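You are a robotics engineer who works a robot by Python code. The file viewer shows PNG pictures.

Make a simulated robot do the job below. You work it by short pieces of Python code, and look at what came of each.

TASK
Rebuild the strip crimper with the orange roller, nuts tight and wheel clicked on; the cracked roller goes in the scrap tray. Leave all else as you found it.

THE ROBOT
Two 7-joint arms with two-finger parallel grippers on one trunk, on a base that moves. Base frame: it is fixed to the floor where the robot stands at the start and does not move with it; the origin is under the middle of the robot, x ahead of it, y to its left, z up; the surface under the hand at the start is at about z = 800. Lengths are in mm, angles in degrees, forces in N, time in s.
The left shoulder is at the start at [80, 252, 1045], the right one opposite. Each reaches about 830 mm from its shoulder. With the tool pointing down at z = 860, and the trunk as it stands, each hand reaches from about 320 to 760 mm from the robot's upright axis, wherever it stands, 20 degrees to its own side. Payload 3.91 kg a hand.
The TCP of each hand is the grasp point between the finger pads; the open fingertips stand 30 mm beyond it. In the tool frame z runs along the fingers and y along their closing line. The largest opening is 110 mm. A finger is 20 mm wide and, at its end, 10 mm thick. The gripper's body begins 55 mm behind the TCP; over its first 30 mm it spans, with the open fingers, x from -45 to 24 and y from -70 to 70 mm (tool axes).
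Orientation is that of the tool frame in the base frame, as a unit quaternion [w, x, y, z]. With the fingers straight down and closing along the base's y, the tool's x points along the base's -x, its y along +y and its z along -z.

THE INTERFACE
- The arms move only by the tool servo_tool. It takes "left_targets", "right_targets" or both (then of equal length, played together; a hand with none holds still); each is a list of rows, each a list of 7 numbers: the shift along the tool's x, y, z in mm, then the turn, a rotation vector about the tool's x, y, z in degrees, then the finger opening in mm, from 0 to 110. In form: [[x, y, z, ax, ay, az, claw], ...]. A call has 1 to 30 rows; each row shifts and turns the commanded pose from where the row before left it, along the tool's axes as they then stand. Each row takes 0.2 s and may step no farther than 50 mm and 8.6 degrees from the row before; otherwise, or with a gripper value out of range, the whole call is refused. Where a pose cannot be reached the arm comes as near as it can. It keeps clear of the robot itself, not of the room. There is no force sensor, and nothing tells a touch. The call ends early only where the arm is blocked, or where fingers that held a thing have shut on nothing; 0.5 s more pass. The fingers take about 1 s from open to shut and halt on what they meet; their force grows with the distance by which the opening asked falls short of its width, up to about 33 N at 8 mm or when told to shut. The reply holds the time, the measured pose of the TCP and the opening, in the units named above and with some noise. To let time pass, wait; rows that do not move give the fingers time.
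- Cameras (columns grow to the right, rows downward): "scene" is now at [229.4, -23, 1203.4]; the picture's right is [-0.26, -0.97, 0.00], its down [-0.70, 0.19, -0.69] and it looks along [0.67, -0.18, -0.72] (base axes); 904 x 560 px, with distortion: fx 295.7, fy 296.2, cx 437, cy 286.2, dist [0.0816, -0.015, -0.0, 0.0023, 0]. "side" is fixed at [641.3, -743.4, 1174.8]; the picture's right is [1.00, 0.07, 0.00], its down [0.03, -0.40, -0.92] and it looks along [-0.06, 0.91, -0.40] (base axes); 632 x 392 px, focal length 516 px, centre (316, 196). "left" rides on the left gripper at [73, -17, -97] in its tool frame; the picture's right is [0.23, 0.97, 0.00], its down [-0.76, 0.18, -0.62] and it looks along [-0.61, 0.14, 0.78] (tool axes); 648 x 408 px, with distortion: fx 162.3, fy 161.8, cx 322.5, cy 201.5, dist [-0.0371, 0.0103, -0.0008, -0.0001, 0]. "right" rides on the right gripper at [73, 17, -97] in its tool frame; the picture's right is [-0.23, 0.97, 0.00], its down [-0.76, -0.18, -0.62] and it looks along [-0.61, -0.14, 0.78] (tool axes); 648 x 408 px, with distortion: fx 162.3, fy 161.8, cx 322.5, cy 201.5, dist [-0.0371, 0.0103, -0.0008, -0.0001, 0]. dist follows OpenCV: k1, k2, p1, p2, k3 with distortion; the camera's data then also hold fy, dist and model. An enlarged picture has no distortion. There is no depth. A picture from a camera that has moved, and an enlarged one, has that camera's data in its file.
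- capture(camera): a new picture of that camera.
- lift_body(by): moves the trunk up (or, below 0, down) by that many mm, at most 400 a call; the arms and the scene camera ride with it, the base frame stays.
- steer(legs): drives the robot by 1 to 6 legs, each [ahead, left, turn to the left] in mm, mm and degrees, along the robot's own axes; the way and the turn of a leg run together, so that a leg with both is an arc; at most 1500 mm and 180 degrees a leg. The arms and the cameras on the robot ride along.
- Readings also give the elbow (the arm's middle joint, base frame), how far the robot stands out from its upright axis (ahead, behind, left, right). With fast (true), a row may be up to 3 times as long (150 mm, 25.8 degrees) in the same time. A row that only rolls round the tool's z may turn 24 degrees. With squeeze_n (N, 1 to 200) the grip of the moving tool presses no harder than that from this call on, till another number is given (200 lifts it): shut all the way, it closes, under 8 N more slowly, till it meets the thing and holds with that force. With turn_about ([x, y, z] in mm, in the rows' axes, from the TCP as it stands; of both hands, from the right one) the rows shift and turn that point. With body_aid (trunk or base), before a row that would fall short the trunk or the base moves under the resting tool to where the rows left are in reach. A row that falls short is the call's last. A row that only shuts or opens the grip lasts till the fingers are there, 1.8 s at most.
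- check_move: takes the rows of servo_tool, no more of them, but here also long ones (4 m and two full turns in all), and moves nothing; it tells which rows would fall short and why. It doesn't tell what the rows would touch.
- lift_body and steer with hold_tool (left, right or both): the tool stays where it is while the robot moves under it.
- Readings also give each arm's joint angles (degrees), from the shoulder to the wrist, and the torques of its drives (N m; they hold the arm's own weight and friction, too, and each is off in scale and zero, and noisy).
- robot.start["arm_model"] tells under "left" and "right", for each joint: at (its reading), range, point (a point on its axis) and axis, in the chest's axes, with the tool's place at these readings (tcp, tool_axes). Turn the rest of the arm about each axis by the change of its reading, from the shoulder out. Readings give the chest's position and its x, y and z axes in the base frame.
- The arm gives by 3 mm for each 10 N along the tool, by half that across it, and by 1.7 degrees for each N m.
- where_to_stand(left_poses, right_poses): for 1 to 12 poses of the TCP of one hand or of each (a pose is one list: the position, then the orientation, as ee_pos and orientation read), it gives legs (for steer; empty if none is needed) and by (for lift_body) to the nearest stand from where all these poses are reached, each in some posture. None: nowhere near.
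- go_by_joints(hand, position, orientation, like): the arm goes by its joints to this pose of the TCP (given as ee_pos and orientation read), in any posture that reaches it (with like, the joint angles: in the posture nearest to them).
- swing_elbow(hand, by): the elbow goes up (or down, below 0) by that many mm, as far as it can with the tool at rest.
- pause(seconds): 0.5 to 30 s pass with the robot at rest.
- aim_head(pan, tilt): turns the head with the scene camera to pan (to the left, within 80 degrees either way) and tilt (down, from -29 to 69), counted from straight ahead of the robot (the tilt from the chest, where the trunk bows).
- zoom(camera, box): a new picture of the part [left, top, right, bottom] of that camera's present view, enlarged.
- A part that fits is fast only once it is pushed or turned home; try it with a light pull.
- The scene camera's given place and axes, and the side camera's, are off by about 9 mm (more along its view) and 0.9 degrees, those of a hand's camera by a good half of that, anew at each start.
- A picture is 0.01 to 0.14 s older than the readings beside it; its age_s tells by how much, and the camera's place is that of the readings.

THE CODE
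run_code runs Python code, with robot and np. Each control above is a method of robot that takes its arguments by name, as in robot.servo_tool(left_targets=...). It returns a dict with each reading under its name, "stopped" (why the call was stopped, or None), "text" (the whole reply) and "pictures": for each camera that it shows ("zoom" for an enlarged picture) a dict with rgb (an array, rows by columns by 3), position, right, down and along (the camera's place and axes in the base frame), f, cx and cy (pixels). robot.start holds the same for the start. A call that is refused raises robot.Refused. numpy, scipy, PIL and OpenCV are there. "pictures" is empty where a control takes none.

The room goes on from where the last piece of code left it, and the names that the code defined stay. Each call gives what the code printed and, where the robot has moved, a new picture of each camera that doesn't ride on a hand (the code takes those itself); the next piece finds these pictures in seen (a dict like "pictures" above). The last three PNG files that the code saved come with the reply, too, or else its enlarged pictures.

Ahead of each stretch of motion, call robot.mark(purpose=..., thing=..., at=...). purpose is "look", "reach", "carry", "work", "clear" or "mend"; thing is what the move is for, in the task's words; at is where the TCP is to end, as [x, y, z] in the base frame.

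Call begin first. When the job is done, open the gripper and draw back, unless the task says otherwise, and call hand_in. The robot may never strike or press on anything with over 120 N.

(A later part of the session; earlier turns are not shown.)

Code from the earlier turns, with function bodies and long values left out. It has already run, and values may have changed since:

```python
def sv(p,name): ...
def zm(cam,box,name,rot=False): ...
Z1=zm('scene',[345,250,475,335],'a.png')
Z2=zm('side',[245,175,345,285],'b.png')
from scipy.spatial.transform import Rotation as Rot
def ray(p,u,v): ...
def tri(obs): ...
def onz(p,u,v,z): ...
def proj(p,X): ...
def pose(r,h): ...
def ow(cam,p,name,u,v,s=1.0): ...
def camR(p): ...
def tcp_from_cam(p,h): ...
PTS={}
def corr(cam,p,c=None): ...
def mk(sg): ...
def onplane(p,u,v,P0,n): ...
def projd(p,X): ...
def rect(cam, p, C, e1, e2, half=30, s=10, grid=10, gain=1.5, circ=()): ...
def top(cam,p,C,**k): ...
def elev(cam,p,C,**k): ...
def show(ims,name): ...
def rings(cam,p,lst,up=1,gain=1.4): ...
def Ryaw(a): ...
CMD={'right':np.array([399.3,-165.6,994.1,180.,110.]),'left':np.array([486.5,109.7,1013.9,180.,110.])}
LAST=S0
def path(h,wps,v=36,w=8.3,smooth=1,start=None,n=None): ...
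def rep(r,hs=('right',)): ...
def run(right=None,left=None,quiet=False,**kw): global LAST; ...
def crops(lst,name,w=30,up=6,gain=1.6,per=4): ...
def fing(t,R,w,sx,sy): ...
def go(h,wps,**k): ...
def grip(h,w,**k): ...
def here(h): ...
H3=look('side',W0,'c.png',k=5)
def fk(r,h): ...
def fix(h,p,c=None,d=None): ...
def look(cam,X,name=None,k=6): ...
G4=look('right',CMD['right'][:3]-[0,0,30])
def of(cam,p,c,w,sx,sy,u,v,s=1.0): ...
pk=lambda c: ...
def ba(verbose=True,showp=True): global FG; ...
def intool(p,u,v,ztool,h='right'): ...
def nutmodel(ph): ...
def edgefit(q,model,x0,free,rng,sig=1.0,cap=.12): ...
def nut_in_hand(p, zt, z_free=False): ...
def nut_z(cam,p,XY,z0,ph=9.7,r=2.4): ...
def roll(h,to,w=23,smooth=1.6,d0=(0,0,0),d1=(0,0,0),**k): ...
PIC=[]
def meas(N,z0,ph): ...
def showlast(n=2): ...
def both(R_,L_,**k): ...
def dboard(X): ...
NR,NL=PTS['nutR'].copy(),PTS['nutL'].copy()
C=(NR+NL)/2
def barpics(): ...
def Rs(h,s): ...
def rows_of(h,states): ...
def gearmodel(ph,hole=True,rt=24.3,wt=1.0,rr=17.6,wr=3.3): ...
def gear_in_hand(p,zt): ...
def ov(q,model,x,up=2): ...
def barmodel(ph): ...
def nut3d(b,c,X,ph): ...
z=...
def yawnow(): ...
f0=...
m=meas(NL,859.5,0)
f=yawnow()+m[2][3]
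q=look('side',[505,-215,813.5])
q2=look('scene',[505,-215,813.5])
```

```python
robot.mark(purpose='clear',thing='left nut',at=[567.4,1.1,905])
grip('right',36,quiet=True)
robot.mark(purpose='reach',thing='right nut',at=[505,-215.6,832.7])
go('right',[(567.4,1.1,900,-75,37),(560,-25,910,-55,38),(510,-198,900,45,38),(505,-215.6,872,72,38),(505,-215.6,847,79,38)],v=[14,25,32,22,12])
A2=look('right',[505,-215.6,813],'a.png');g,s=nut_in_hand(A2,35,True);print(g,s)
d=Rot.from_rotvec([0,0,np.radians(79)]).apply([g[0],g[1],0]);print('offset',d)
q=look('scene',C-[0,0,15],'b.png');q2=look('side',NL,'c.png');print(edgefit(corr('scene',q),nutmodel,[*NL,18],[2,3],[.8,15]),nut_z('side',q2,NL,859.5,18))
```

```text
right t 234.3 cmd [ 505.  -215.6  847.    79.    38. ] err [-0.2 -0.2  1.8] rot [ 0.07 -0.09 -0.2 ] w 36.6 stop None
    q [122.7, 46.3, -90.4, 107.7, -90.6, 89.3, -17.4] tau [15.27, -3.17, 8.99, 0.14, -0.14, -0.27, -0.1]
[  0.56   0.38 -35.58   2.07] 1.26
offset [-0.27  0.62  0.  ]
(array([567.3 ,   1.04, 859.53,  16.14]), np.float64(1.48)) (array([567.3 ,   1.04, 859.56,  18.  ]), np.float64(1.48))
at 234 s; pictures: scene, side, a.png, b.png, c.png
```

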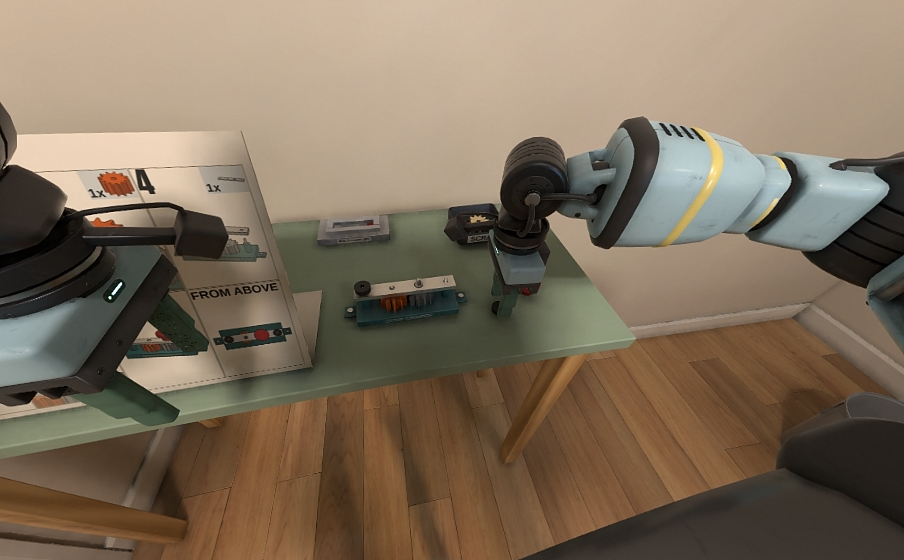

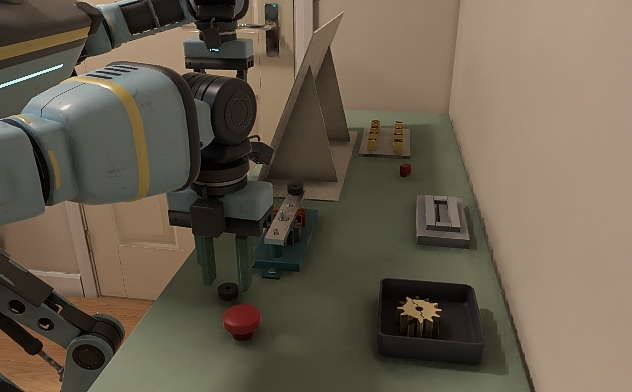

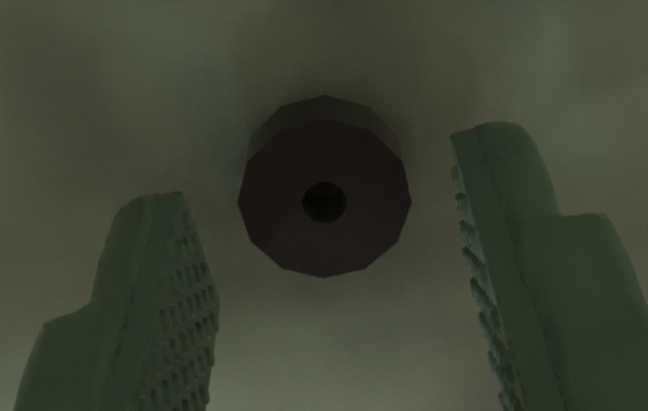

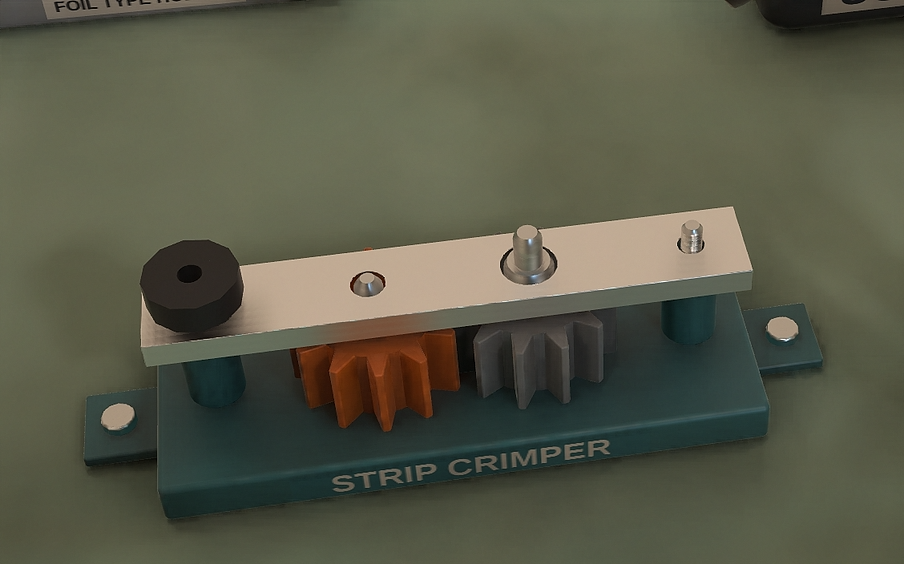

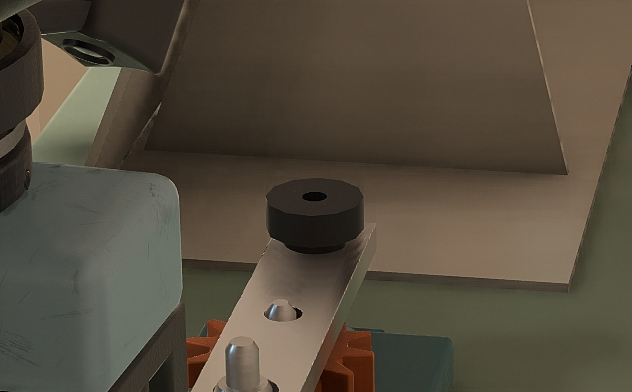

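```python
go('right',[(504.8,-215.2,832.2,80.5,36)],v=8)
grip('right',0,quiet=True);A2=look('right',[505,-215.6,813]);g,s=nut_in_hand(A2,20.5,True);print(g,s,LAST['right_gripper_width'])
d=Rot.from_rotvec([0,0,np.radians(225)]).apply([g[0],g[1],0]);X,Y=NR[0]-d[0],NR[1]-d[1];ZH=869.8-g[2]
robot.mark(purpose='carry',thing='right nut',at=[X,Y,882])
st=path('right',[(504.8,-215.2,850,90,0),(512,-203,900,130,0),(X-4,Y-7,906,200,0),(X,Y,899,219,0),(X,Y,ZH,225,0)],v=[14,20,25,10,5])
ck=robot.check_move(right_targets=rows_of('right',st))['text'];print(ck)
if 'every row' in ck:
    run(right=st)
    a=look('right',[*NR[:2],870]);b=look('side',NR);c=look('scene',NR);PIC.append((a,b,c));print(nut_in_hand(a,21,True))
    print(nut3d(b,c,[*NR[:2],870],16));print('ref',nut3d(PIC[5][1],PIC[5][2],[*NR[:2],862.9],17))
    showlast(1)
```

```text
right t 235.6 cmd [ 504.8 -215.2  832.2   80.5   36. ] err [ 0.1 -0.8  0.6] rot [ 0.16 -0.01 -0.32] w 36.6 stop None
    q [122.2, 46.2, -92.3, 107.6, -91.6, 87.2, -18.7] tau [15.05, -3.41, 9.05, 0.11, -0.06, -0.32, -0.07]
[  0.4    0.04 -21.67  -0.22] 1.2 24.9
every row is in reach
right t 240.5 cmd [ 554.92 -133.86  891.47  225.      0.  ] err [-1.02 -0.24  2.13] rot [-0.04  0.11  0.18] w 24.9 stop None
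    q [125.2, 29.5, -86.4, 91.2, -88.1, 94.6, -163.3] tau [17.09, -2.23, 9.3, 0.66, -0.1, -0.22, -0.08]
(array([  0.36,   0.03, -21.79,   1.38]), np.float64(1.26))
(array([ 554.67, -134.28,  870.94,   16.  ]), np.float64(0.74), np.float64(0.53))
ref (array([ 554.68, -134.54,  863.12,   17.  ]), np.float64(0.73), np.float64(0.43))
at 240 s; pictures: scene, side, a.png, b.png, c.png
```

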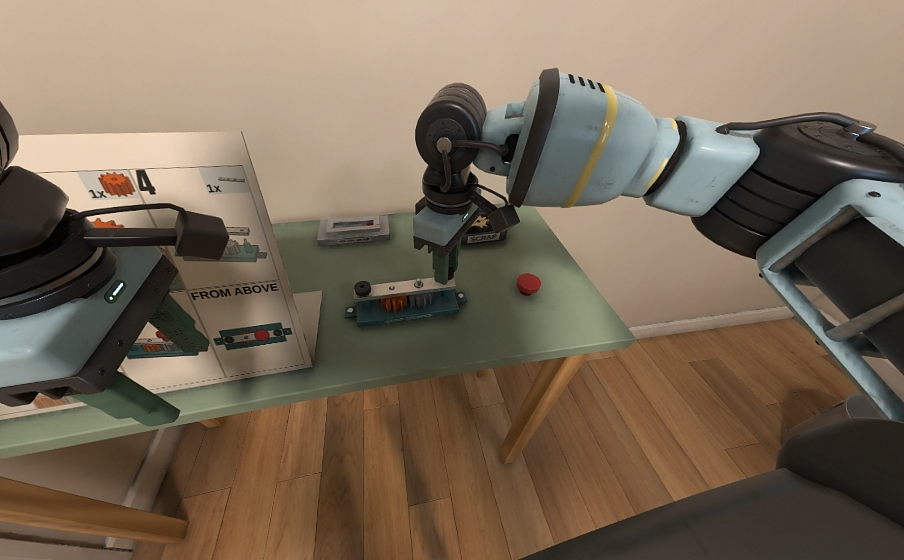

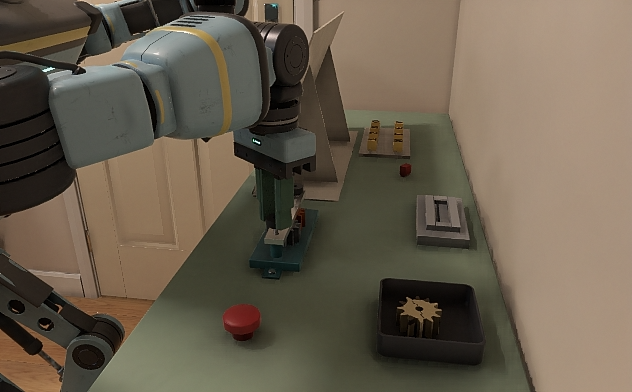

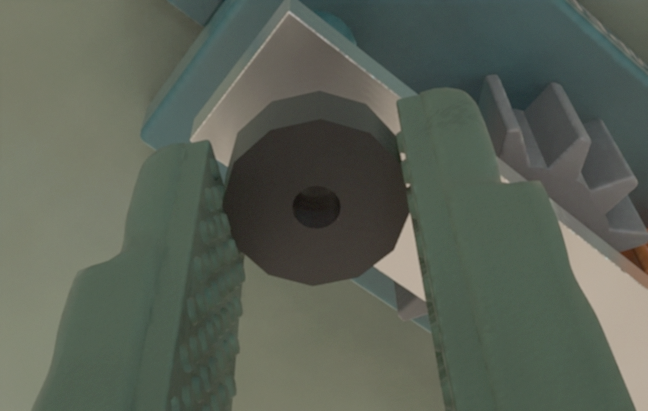

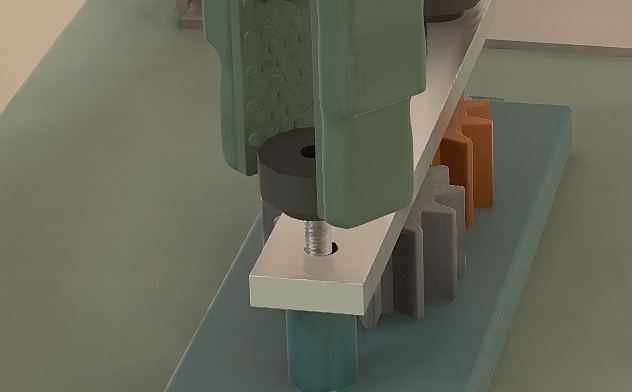

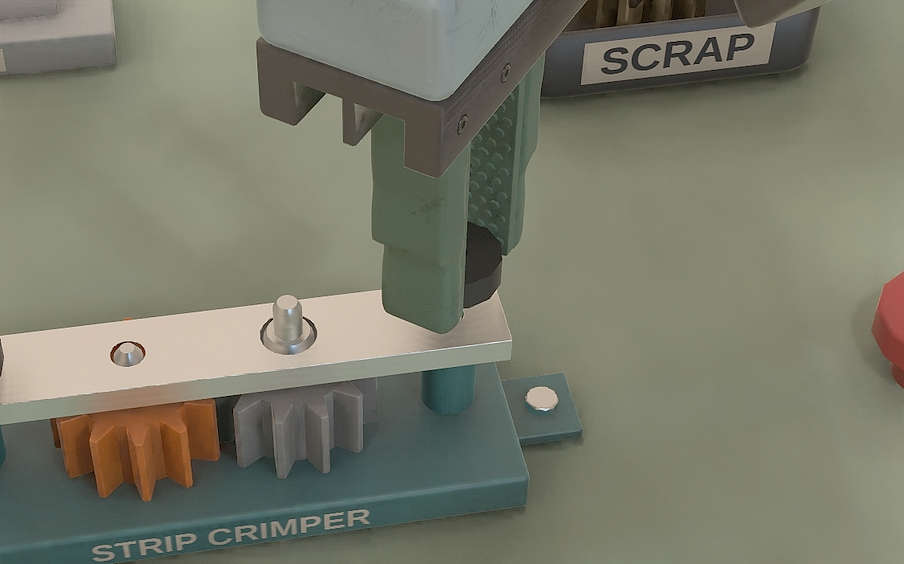

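```python
go('right',[(554.8,-134.1,889.5,225,0),(554.8,-134.1,882.7,225,0)],v=[2,3])
m=meas(NR,865,16)
if m[0]<864.4:
    robot.mark(purpose='work',thing='right nut',at=[554.7,-134.2,878.5])
    z=m[0];roll('right',-104,w=19,smooth=2.5,d0=(-.1,-.1,0));m=meas(NR,z-.8,16);d=m[0]-z;z=m[0];ph=-104+m[2][3];print('sink %.2f left %.2f flats %.1f'%(d,z-859.33,ph))
    for i in range(4):
        if abs(d+.9)>.25 or z-859.33<.95: break
        grip('right',34,quiet=True)
        roll('right',226,d0=(0,0,z+19.0-CMD['right'][2]),quiet=True)
        grip('right',0,quiet=True)
        roll('right',-104,d0=(0,0,-.6),quiet=True)
        m=meas(NR,z-.9,ph);d=m[0]-z;z=m[0];ph=-104+m[2][3];print(i,'sink %.2f left %.2f flats %.1f'%(d,z-859.33,ph))
print(CMD['right']);showlast()
```

```text
right t 241.5 cmd [ 554.8 -134.1  882.7  225.     0. ] err [-0.8 -0.2  3.1] rot [0.06 0.15 0.18] w 24.9 stop None
    q [124.5, 29.5, -86.7, 91.1, -88.7, 93.9, -163.4] tau [15.91, -2.19, 8.53, -0.35, -0.08, -0.23, -0.12]
  z side 863.38 (0.73) scene 863.55 (0.55) in hand [  0.36   0.02 -21.84   1.55] 1.28 w 24.9 err [-0.8 -0.2  3.1] tau7 -0.12
right t 246.2 cmd [ 554.7 -134.2  882.7 -104.     0. ] err [-0.3  0.4  3.3] rot [-0.07  0.09  0.1 ] w 24.9 stop None
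    q [128.5, 29.5, -92.2, 91.3, -85.4, 90.3, 165.6] tau [17.28, -1.45, 9.27, -1.42, -0.48, -0.13, 0.05]
  z side 862.46 (1.29) scene 862.20 (0.33) in hand [  0.24   0.06 -22.02   1.58] 1.26 w 24.9 err [-0.3  0.4  3.3] tau7 0.05
sink -0.92 left 3.13 flats -102.4
  z side 861.56 (1.28) scene 861.79 (0.31) in hand [ -0.3    0.01 -20.35   0.86] 1.15 w 23.9 err [-0.5  -0.9   1.34] tau7 -0.12
0 sink -0.90 left 2.23 flats -103.1
  z side 860.63 (1.28) scene 860.92 (0.34) in hand [ -0.51   0.06 -20.58   0.28] 1.1 w 23.7 err [0.5  0.   1.64] tau7 0.02
1 sink -0.92 left 1.30 flats -103.7
  z side 859.69 (1.28) scene 859.99 (0.33) in hand [ -0.89   0.04 -20.32  -0.65] 1.16 w 25.0 err [-1.1  -1.1   1.37] tau7 -0.03
2 sink -0.94 left 0.36 flats -104.7
[ 554.7  -134.2   879.03 -104.      0.  ]
at 273 s; pictures: scene, side, a.png, b.png, c.png
```

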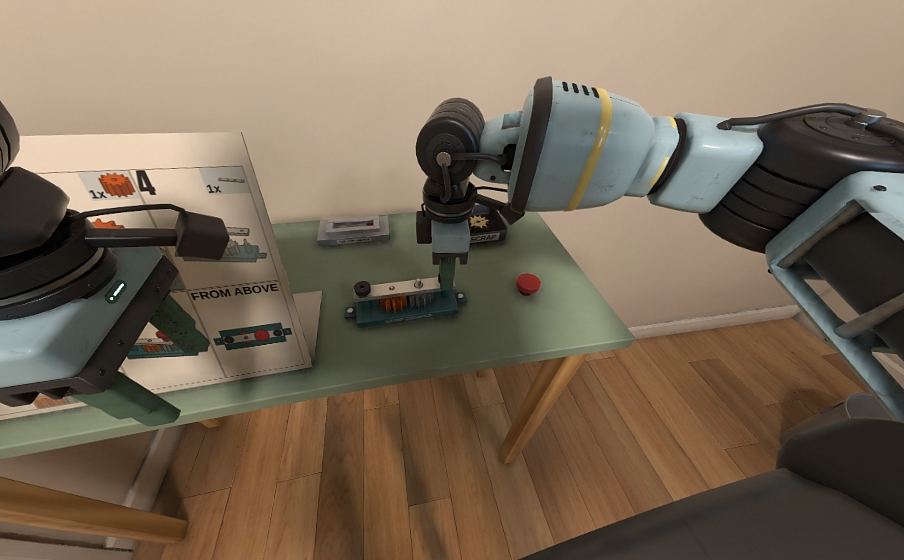

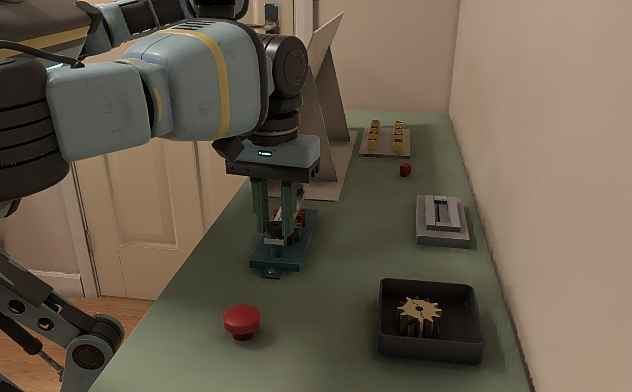

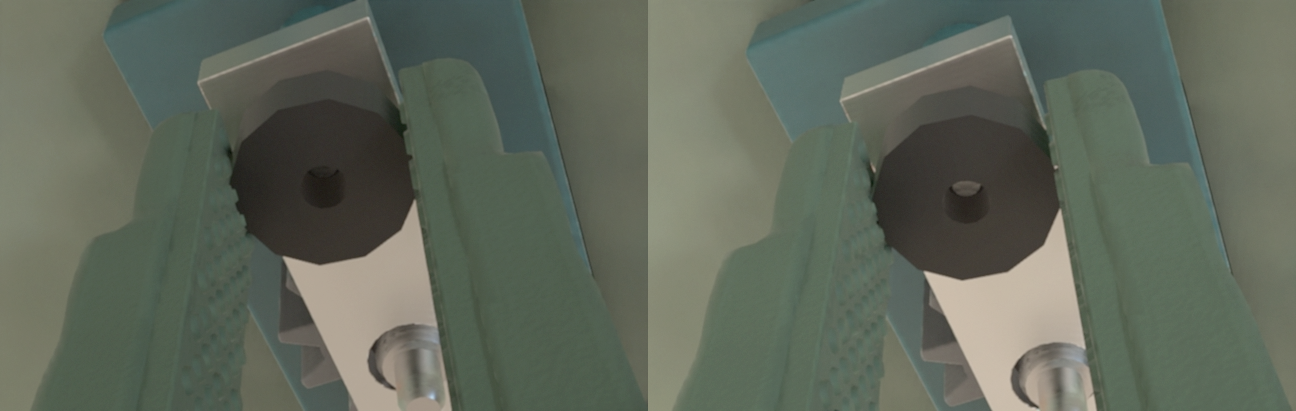

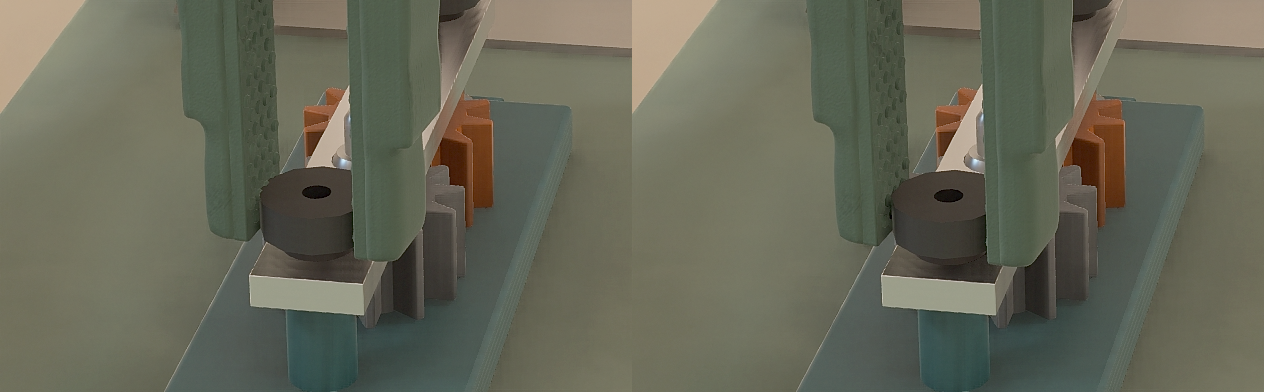

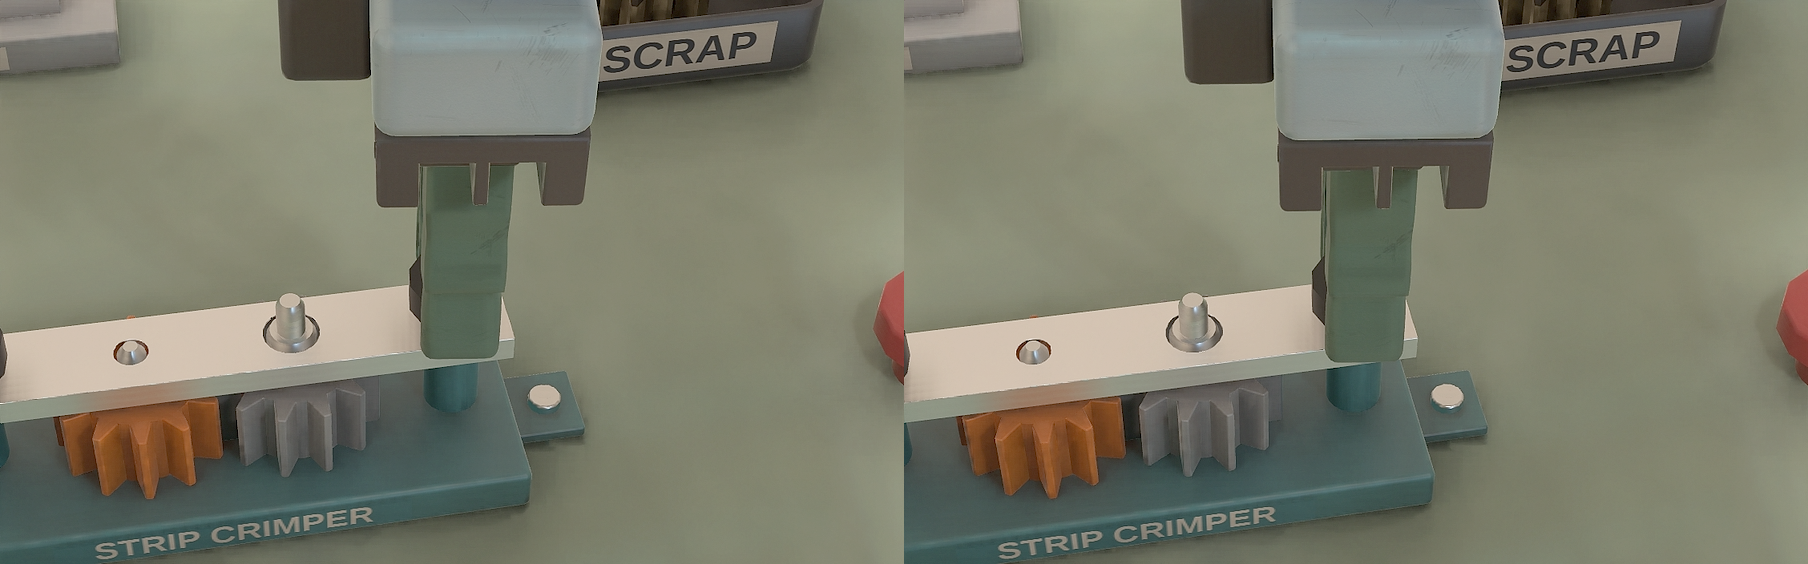

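```python
grip('right',34,quiet=True)
roll('right',105.3,d0=(0,0,878.0-CMD['right'][2]),quiet=True)
grip('right',0,quiet=True);m=meas(NR,z,15)
s=CMD['right'].copy();w1=s.copy();w1[3]=-5;w2=s.copy();w2[3]=-36
st=path('right',[w1],w=16,smooth=1.5)+path('right',[w2],w=6,smooth=.1,start=w1)
for x in st: x[:3]=s[:3];x[4]=0
run(right=st,quiet=True);m=meas(NR,859.4,0);print('hand',yawnow(),'flats',yawnow()+m[2][3])
for a in(-47,-57,-66):
    if LAST['right_joint torques'][6]>.37: break
    roll('right',a,w=6,smooth=.1,quiet=True);m=meas(NR,859.4,a+9);print('hand',yawnow(),'flats',yawnow()+m[2][3])
showlast()
```

```text
z side 859.68 (1.50) scene 859.95 (0.69) in hand [  1.57  -0.01 -19.27   2.23] 0.96 w 23.9 err [ 0.  -1.6  1.5] tau7 -0.09
  z side 859.34 (0.98) scene 859.59 (1.28) in hand [  0.44  -0.07 -19.55   6.74] 0.93 w 23.2 err [-0.2 -0.2  1.5] tau7 0.16
hand -35.89112613749627 flats -29.149518088067147
  z side 859.35 (1.24) scene 859.58 (1.20) in hand [  0.2    0.02 -19.66   8.14] 0.9 w 23.2 err [ 0.1 -0.4  1.5] tau7 0.19
hand -46.26182019440463 flats -38.12180038213795
  z side 859.35 (1.22) scene 859.65 (1.08) in hand [  0.13  -0.01 -19.32   8.6 ] 0.9 w 23.2 err [ 0.2 -0.5  1.5] tau7 0.36
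hand -56.20564844778805 flats -47.60999055319628
  z side 859.35 (1.27) scene 859.52 (0.89) in hand [ -0.41  -0.08 -19.82  10.88] 0.92 w 23.4 err [ 0.6 -0.9  1.1] tau7 0.43
hand -65.25007168930249 flats -54.36575554975228
at 284 s; pictures: scene, side, a.png, b.png, c.png
```

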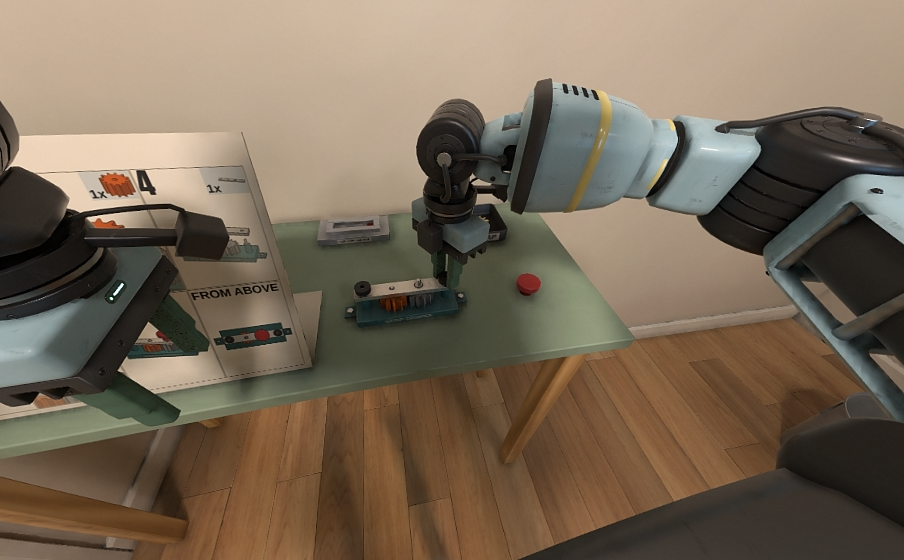

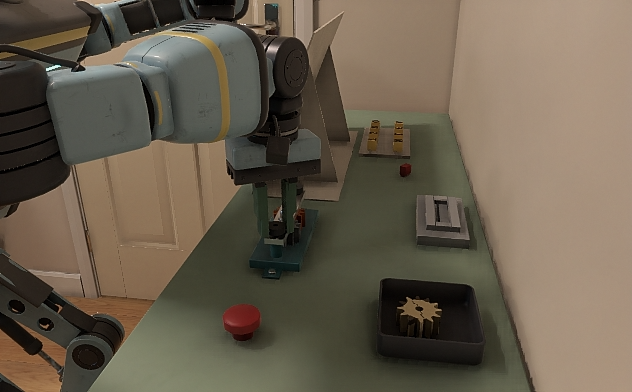

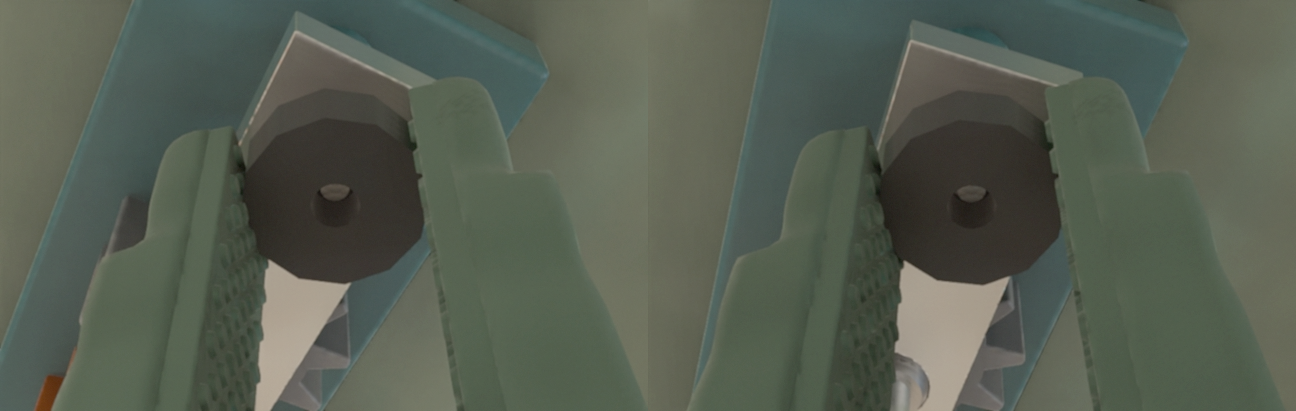

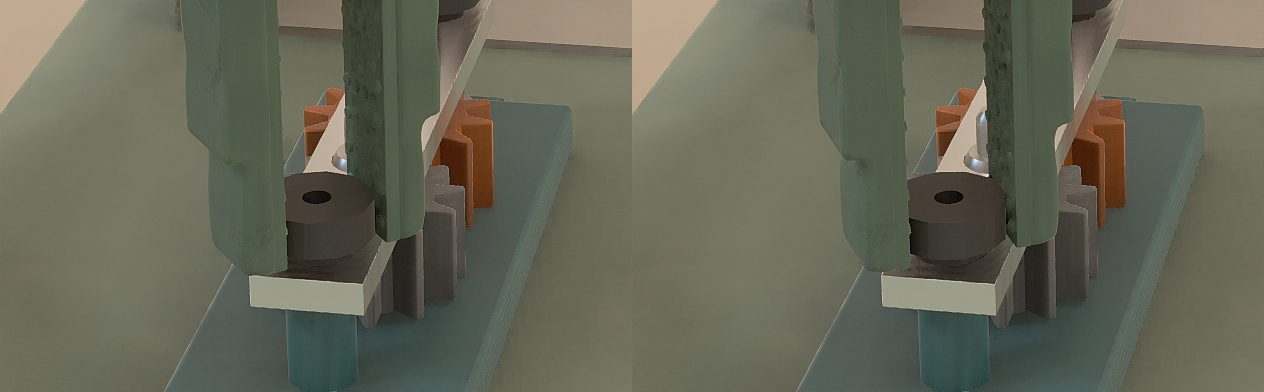

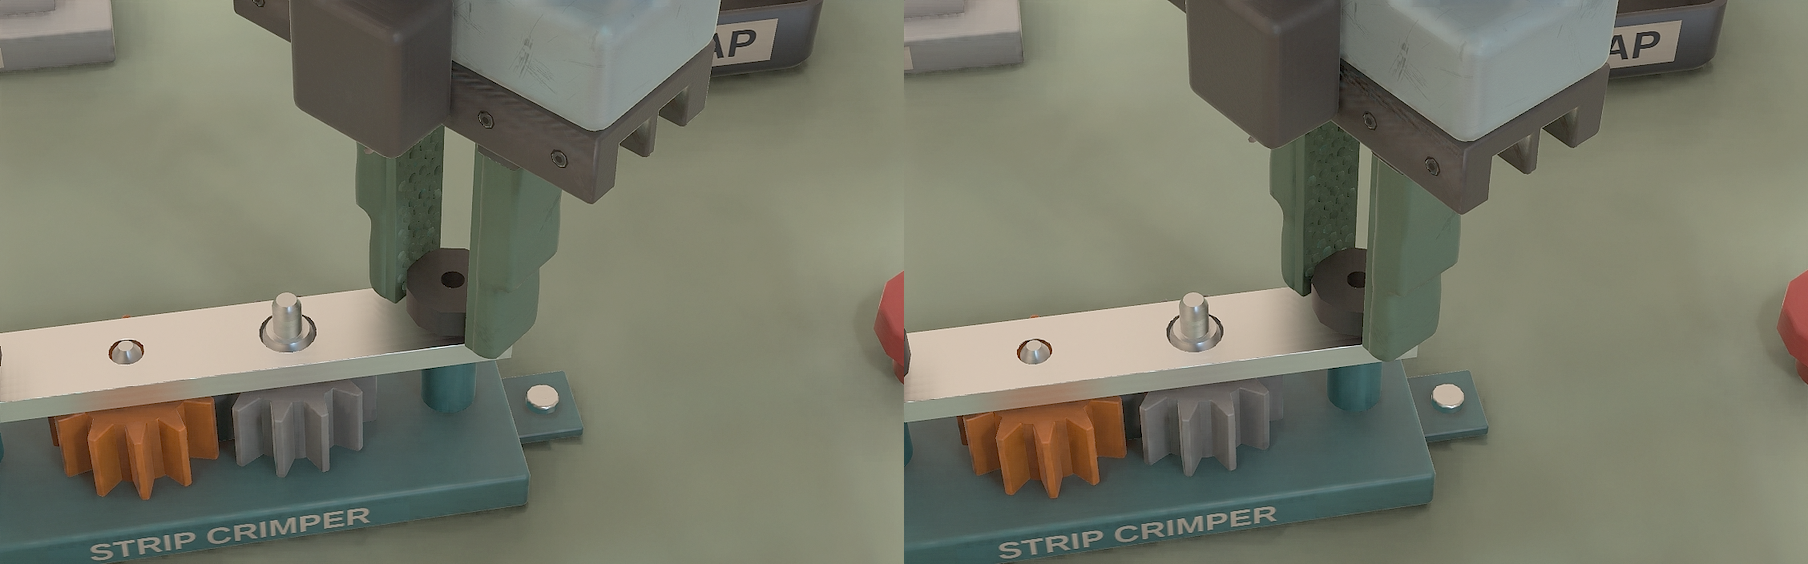

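```python
def wheelmodel(ph,ap=20.28):
    Pp=[];Pn=[]
    for k in range(12):
        b=np.radians(ph+30*k);n=np.array([np.cos(b),np.sin(b)]);t=np.array([-n[1],n[0]])
        Pp.append(np.array([ap*n+s*t for s in(-4,-2,0,2,4)]));Pn.append(np.tile(n,(5,1)))
    return np.vstack(Pp),np.vstack(Pn)
q=look('side',[537,-285,815]);q2=look('scene',[537,-285,815])
print(edgefit(corr('scene',q2),wheelmodel,[537,-285,825,-6.5],[0,1,3],[2.4,2.4,5]))
robot.mark(purpose='clear',thing='right nut',at=[554.7,-134.2,902])
grip('right',36,quiet=True)
robot.mark(purpose='reach',thing='wheel',at=[536.8,-284.8,842])
go('right',[(554.7,-134.2,898,-60,38),(552,-155,906,-50,46),(538,-272,896,-16,58),(536.8,-284.8,880,-6.5,58),(536.8,-284.8,862,-6.5,58)],v=[14,24,34,18,12])
def wheel_in_hand(p,zt):
    q=corr('right',fix('right',p,np.zeros(5)));x,s=edgefit(q,wheelmodel,[0,0,-zt,0],[0,1,3],[3.2,2.4,5]);return x,s,edgefit(q,wheelmodel,x,[0,1,2,3],[0,0,0,0])
A2=look('right',[537,-285,826],k=5);print(wheel_in_hand(A2,37.5));print('ref',wheel_in_hand(G4,16.5))
show([top('right',A2,[536.8,-284.8,825],circ=(21,)),top('scene',q2,[536.8,-284.8,825],circ=(21,)),top('side',q,[536.8,-284.8,800],circ=(12,))],'a.png')
SH0=look('scene',C-[0,0,10],'b.png')
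```

```text
(array([ 536.66, -284.57,  825.  ,   -4.16]), np.float64(1.11))
right t 287.0 cmd [ 536.8 -284.8  862.    -6.5   58. ] err [ 0.  -0.5  2.5] rot [ 0.11 -0.01  0.31] w 56.2 stop None
    q [125.1, 51.9, -90.5, 100.0, -88.7, 90.5, 54.5] tau [14.85, -2.49, 9.44, 0.47, -0.16, -0.31, -0.04]
(array([  0.41,   1.06, -37.5 ,   1.01]), np.float64(0.84), (array([ -0.2 ,   1.19, -38.74,   1.21]), np.float64(0.93)))
ref (array([  1.62,   0.15, -16.5 ,   0.34]), np.float64(0.93), (array([  1.92,   0.14, -15.98,   0.25]), np.float64(0.98)))
at 287 s; pictures: scene, side, a.png, b.png
```

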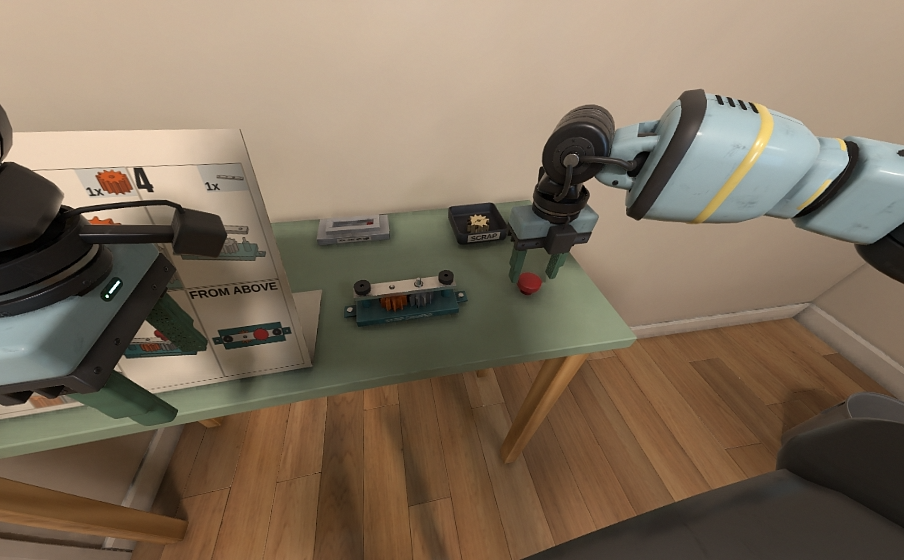

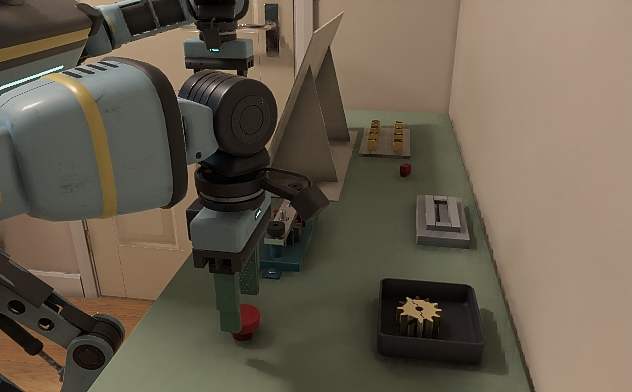

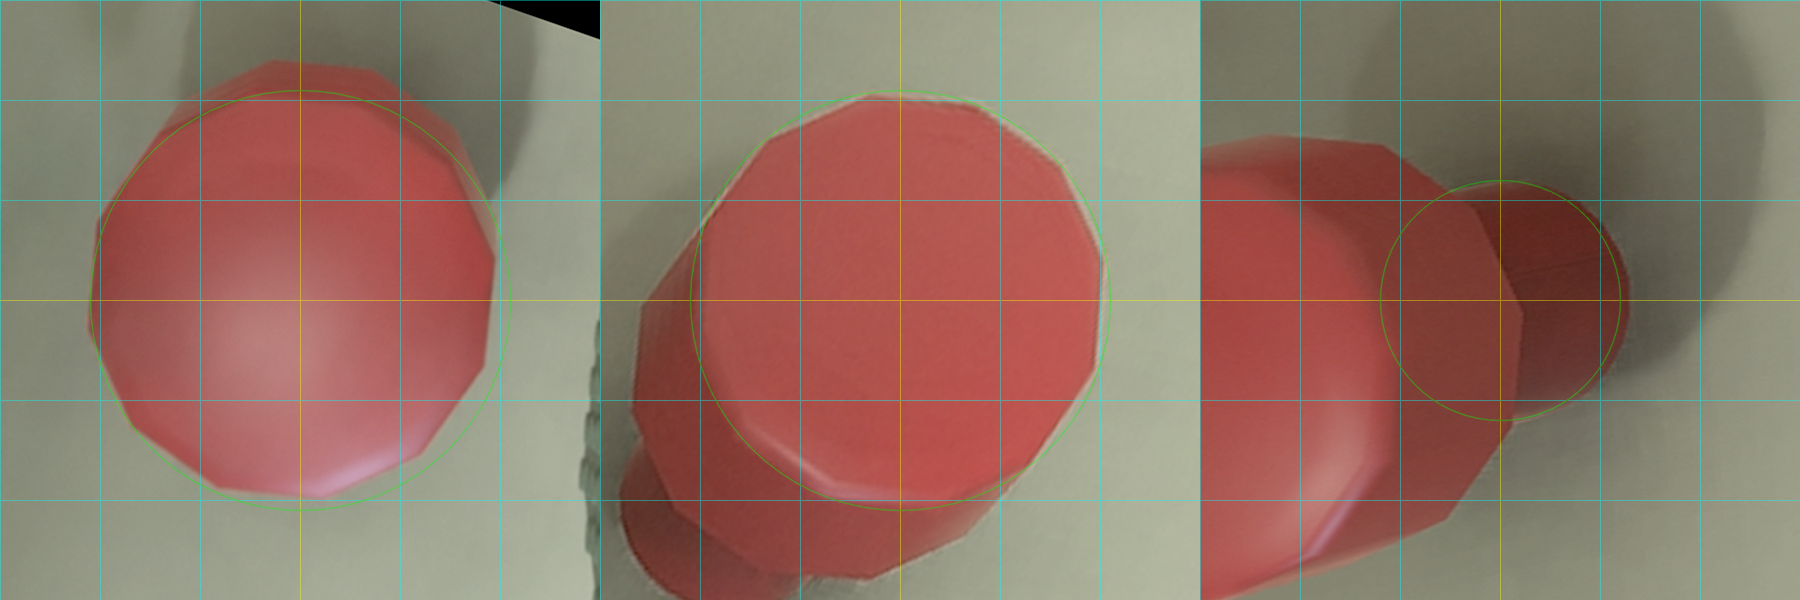

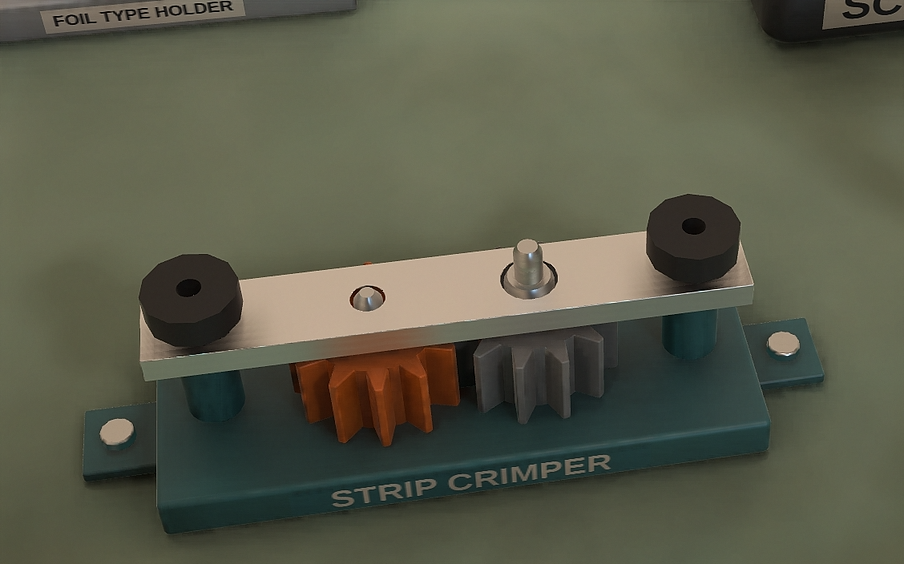

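```python
go('right',[(536.8,-284.3,840.3,-5.6,54)],v=11)
grip('right',0,quiet=True);A2=look('right',[537,-285,826],k=5);r_=wheel_in_hand(A2,16);print(r_,LAST['right_gripper_width']);g=r_[2][0]
SHF=PTS['shaft'];print('shaft now',onz(corr('scene',SH0),527.5,246.5,SHF[2]),SHF)
d=Rot.from_rotvec([0,0,np.radians(83.7)]).apply([g[0],g[1],0]);X,Y=SHF[0]-d[0],SHF[1]-d[1];HB=-g[2]+25.5;ZH=862+HB
robot.mark(purpose='carry',thing='wheel',at=[X,Y,847.5+HB])
go('right',[(536.8,-284.3,872,0,0),(540,-255,916,15,0),(X-2,Y-16,922,76,0),(X,Y,914,83.7,0),(X,Y,ZH,83.7,0)],v=[18,30,36,12,6])
WA=look('right',[X,Y,888],k=5);WB=look('side',[X,Y,868]);WC=look('scene',[X,Y,868]);print(wheel_in_hand(WA,16),HB)
def stemmodel(ph):
    a=np.radians(np.arange(-172,8,6));n=np.c_[np.cos(a),np.sin(a)];return 12*n,n
gs=edgefit(corr('side',WB),stemmodel,[SHF[0],SHF[1],862.5,0],[0,2],[2.4,2.4]);print('stem',gs,'ref',edgefit(corr('side',H3),stemmodel,[SHF[0],SHF[1],879.5,0],[0,2],[2.4,2.4]))
print('scene',edgefit(corr('scene',WC),wheelmodel,[gs[0][0],SHF[1],gs[0][2]+25.5,-6.3],[0,1],[1.2,2.4]),'as found',edgefit(corr('scene',Z1),wheelmodel,[SHF[0],SHF[1],873,-6.3],[1,2],[1.2,2.4]))
show([rings('side',WB,[(*gs[0][:3],12)],up=2)],'a.png');sv(WC,'b.png');sv(WA,'c.png')
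```

```text
right t 288.3 cmd [ 536.8 -284.3  840.3   -5.6   54. ] err [-1.2 -1.4  2. ] rot [ 0.11 -0.01 -0.36] w 53.3 stop None
    q [122.9, 51.8, -91.2, 100.3, -90.5, 88.3, 54.3] tau [14.94, -2.03, 9.55, 0.15, -0.01, -0.08, -0.06]
(array([  0.35,   0.17, -16.  ,  -0.43]), np.float64(0.88), (array([ -0.56,   0.15, -17.18,   0.85]), np.float64(0.91))) 40.0
shaft now [558.66 -88.54 859.55] [559.02 -88.34 859.55]
right t 292.8 cmd [559.23 -87.8  904.68  83.7    0.  ] err [-0.63 -1.6   0.92] rot [ 0.25  0.07 -0.35] w 40.0 stop None
    q [126.7, 22.3, -86.7, 86.0, -86.9, 94.7, -19.5] tau [17.7, -2.19, 9.11, 0.17, -0.09, -0.23, -0.09]
(array([  0.26,   0.15, -16.  ,  -0.6 ]), np.float64(0.93), (array([  0.26,   0.15, -16.01,  -0.6 ]), np.float64(0.93))) 42.68166218750293
stem (array([559.59, -88.34, 864.24,   0.  ]), np.float64(1.7)) ref (array([558.43, -88.34, 879.27,   0.  ]), np.float64(1.43))
scene (array([559.28, -87.89, 889.74,  -6.3 ]), np.float64(0.61)) as found (array([559.02, -88.54, 874.24,  -6.3 ]), np.float64(0.93))
at 293 s; pictures: scene, side, a.png, b.png, c.png
```

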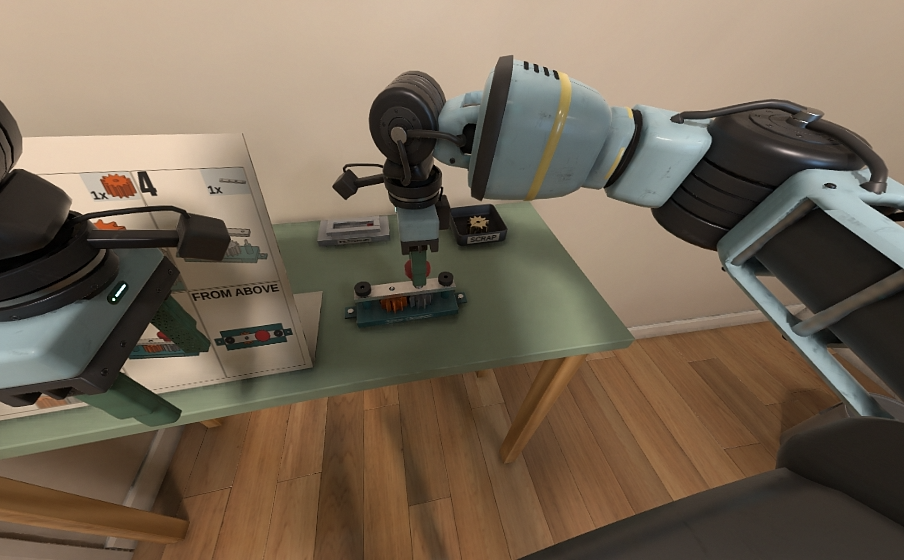

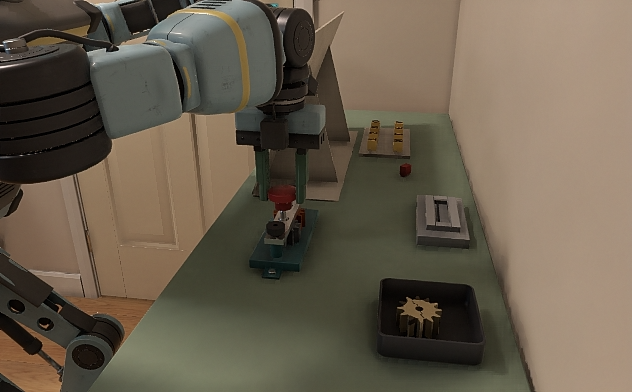

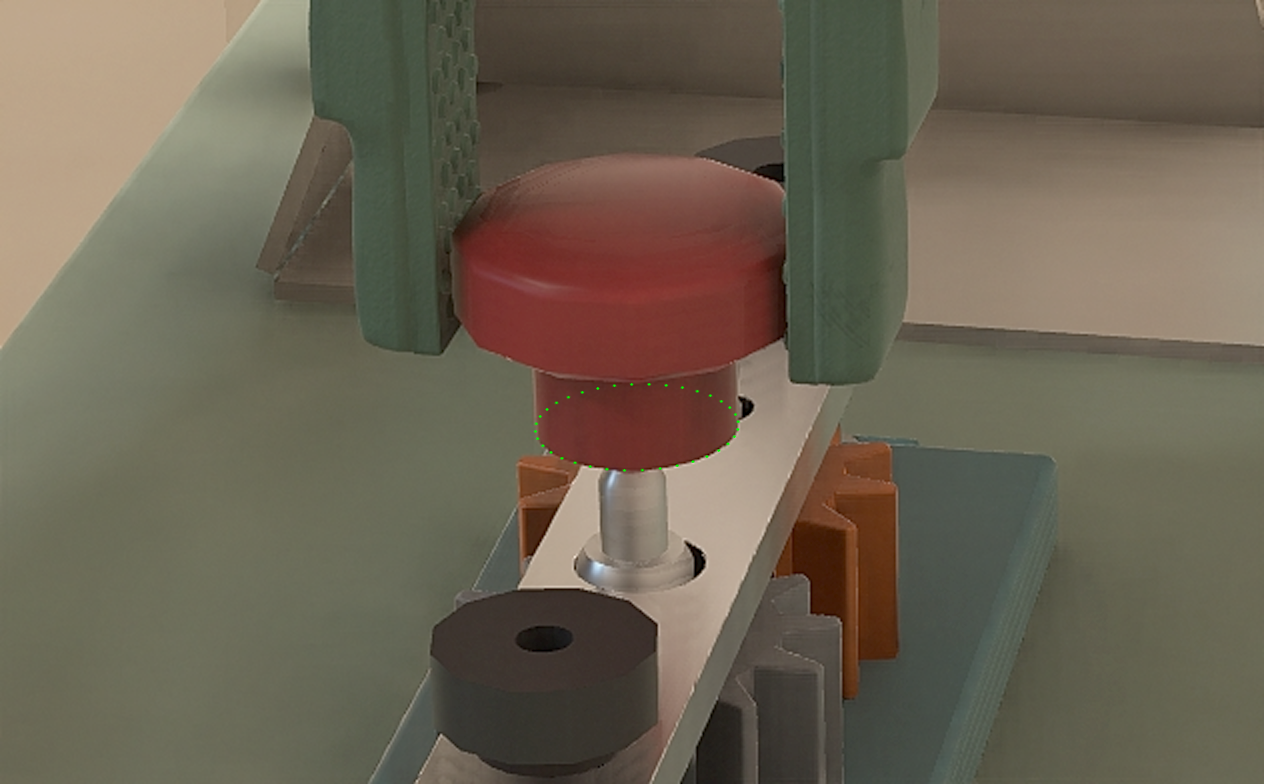

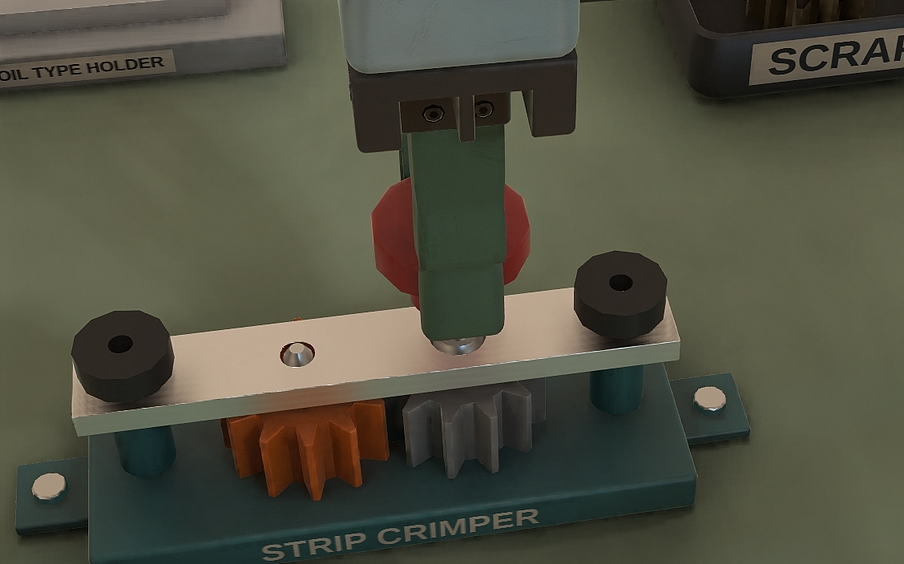

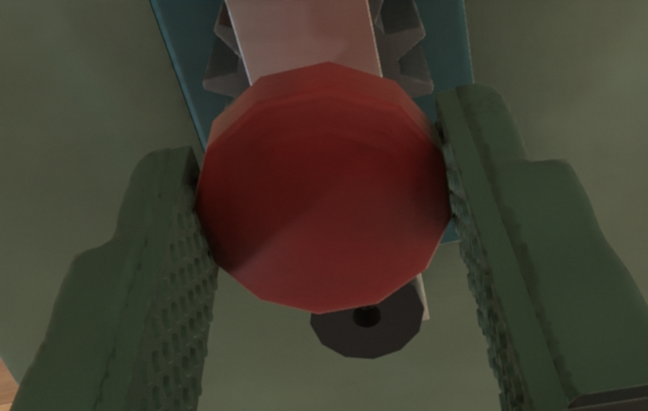

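```python
X,Y=558.9,-88.4
def halfwheel(sg):
    def f(ph):
        P_,N_=wheelmodel(ph);k=(N_[:,1]*sg>.3);return P_[k],N_[k]
    return f
def wheel_z(p,z0=0):
    q=corr('side',p)
    a=edgefit(q,halfwheel(1),[SHF[0],SHF[1],874+z0,-6.3],[2],[4]);b=edgefit(q,halfwheel(-1),[SHF[0],SHF[1],a[0][2]-11,-6.3],[2],[1.6])
    return round(a[0][2],2),a[1],round(b[0][2],2),b[1]
print('as found',wheel_z(Z2),'hover',wheel_z(WB,16))
robot.mark(purpose='work',thing='wheel',at=[X,Y,888])
go('right',[(X,Y,902,83.8,0),(X,Y,889,83.8,0)],v=[2.5,3.5])
W1=look('side',[X,Y,865]);w=wheel_z(W1,3);print(w)
if w[0]<879 and w[1]>.8:
    go('right',[(X,Y,880.5,83.8,0)],v=2.8)
W2=look('side',[X,Y,865]);print(wheel_z(W2,1));WA=look('right',[X,Y,868],k=5);print(wheel_in_hand(WA,16))
show([elev('side',p,[SHF[0],SHF[1],862],grid=5) for p in(Z2,W1,W2)],'a.png')
```

```text
as found (np.float64(874.55), np.float64(1.16), np.float64(864.16), np.float64(1.27)) hover (np.float64(890.54), np.float64(0.95), np.float64(880.2), np.float64(1.08))
right t 294.3 cmd [558.9 -88.4 889.   83.8   0. ] err [0.9 0.6 2.7] rot [ 0.32 -0.02 -0.04] w 40.0 stop None
    q [125.3, 22.5, -87.3, 86.3, -88.1, 93.5, -19.9] tau [17.25, -1.86, 8.44, 0.95, -0.05, -0.16, -0.08]
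(np.float64(875.61), np.float64(0.91), np.float64(865.15), np.float64(1.09))
right t 295.5 cmd [558.9 -88.4 880.5  83.8   0. ] err [ 0.7 -1.  10.6] rot [ 0.33  0.14 -0.04] w 40.0 stop None
    q [125.1, 22.5, -87.2, 86.2, -88.1, 93.4, -20.0] tau [11.31, -3.41, 3.93, 0.29, -0.13, -0.76, -0.09]
(np.float64(874.58), np.float64(0.87), np.float64(864.34), np.float64(1.29))
(array([  0.1 ,   0.13, -16.  ,   0.06]), np.float64(0.94), (array([  0.21,   0.1 , -15.87,  -0.02]), np.float64(0.94)))
at 296 s; pictures: scene, side, a.png
```

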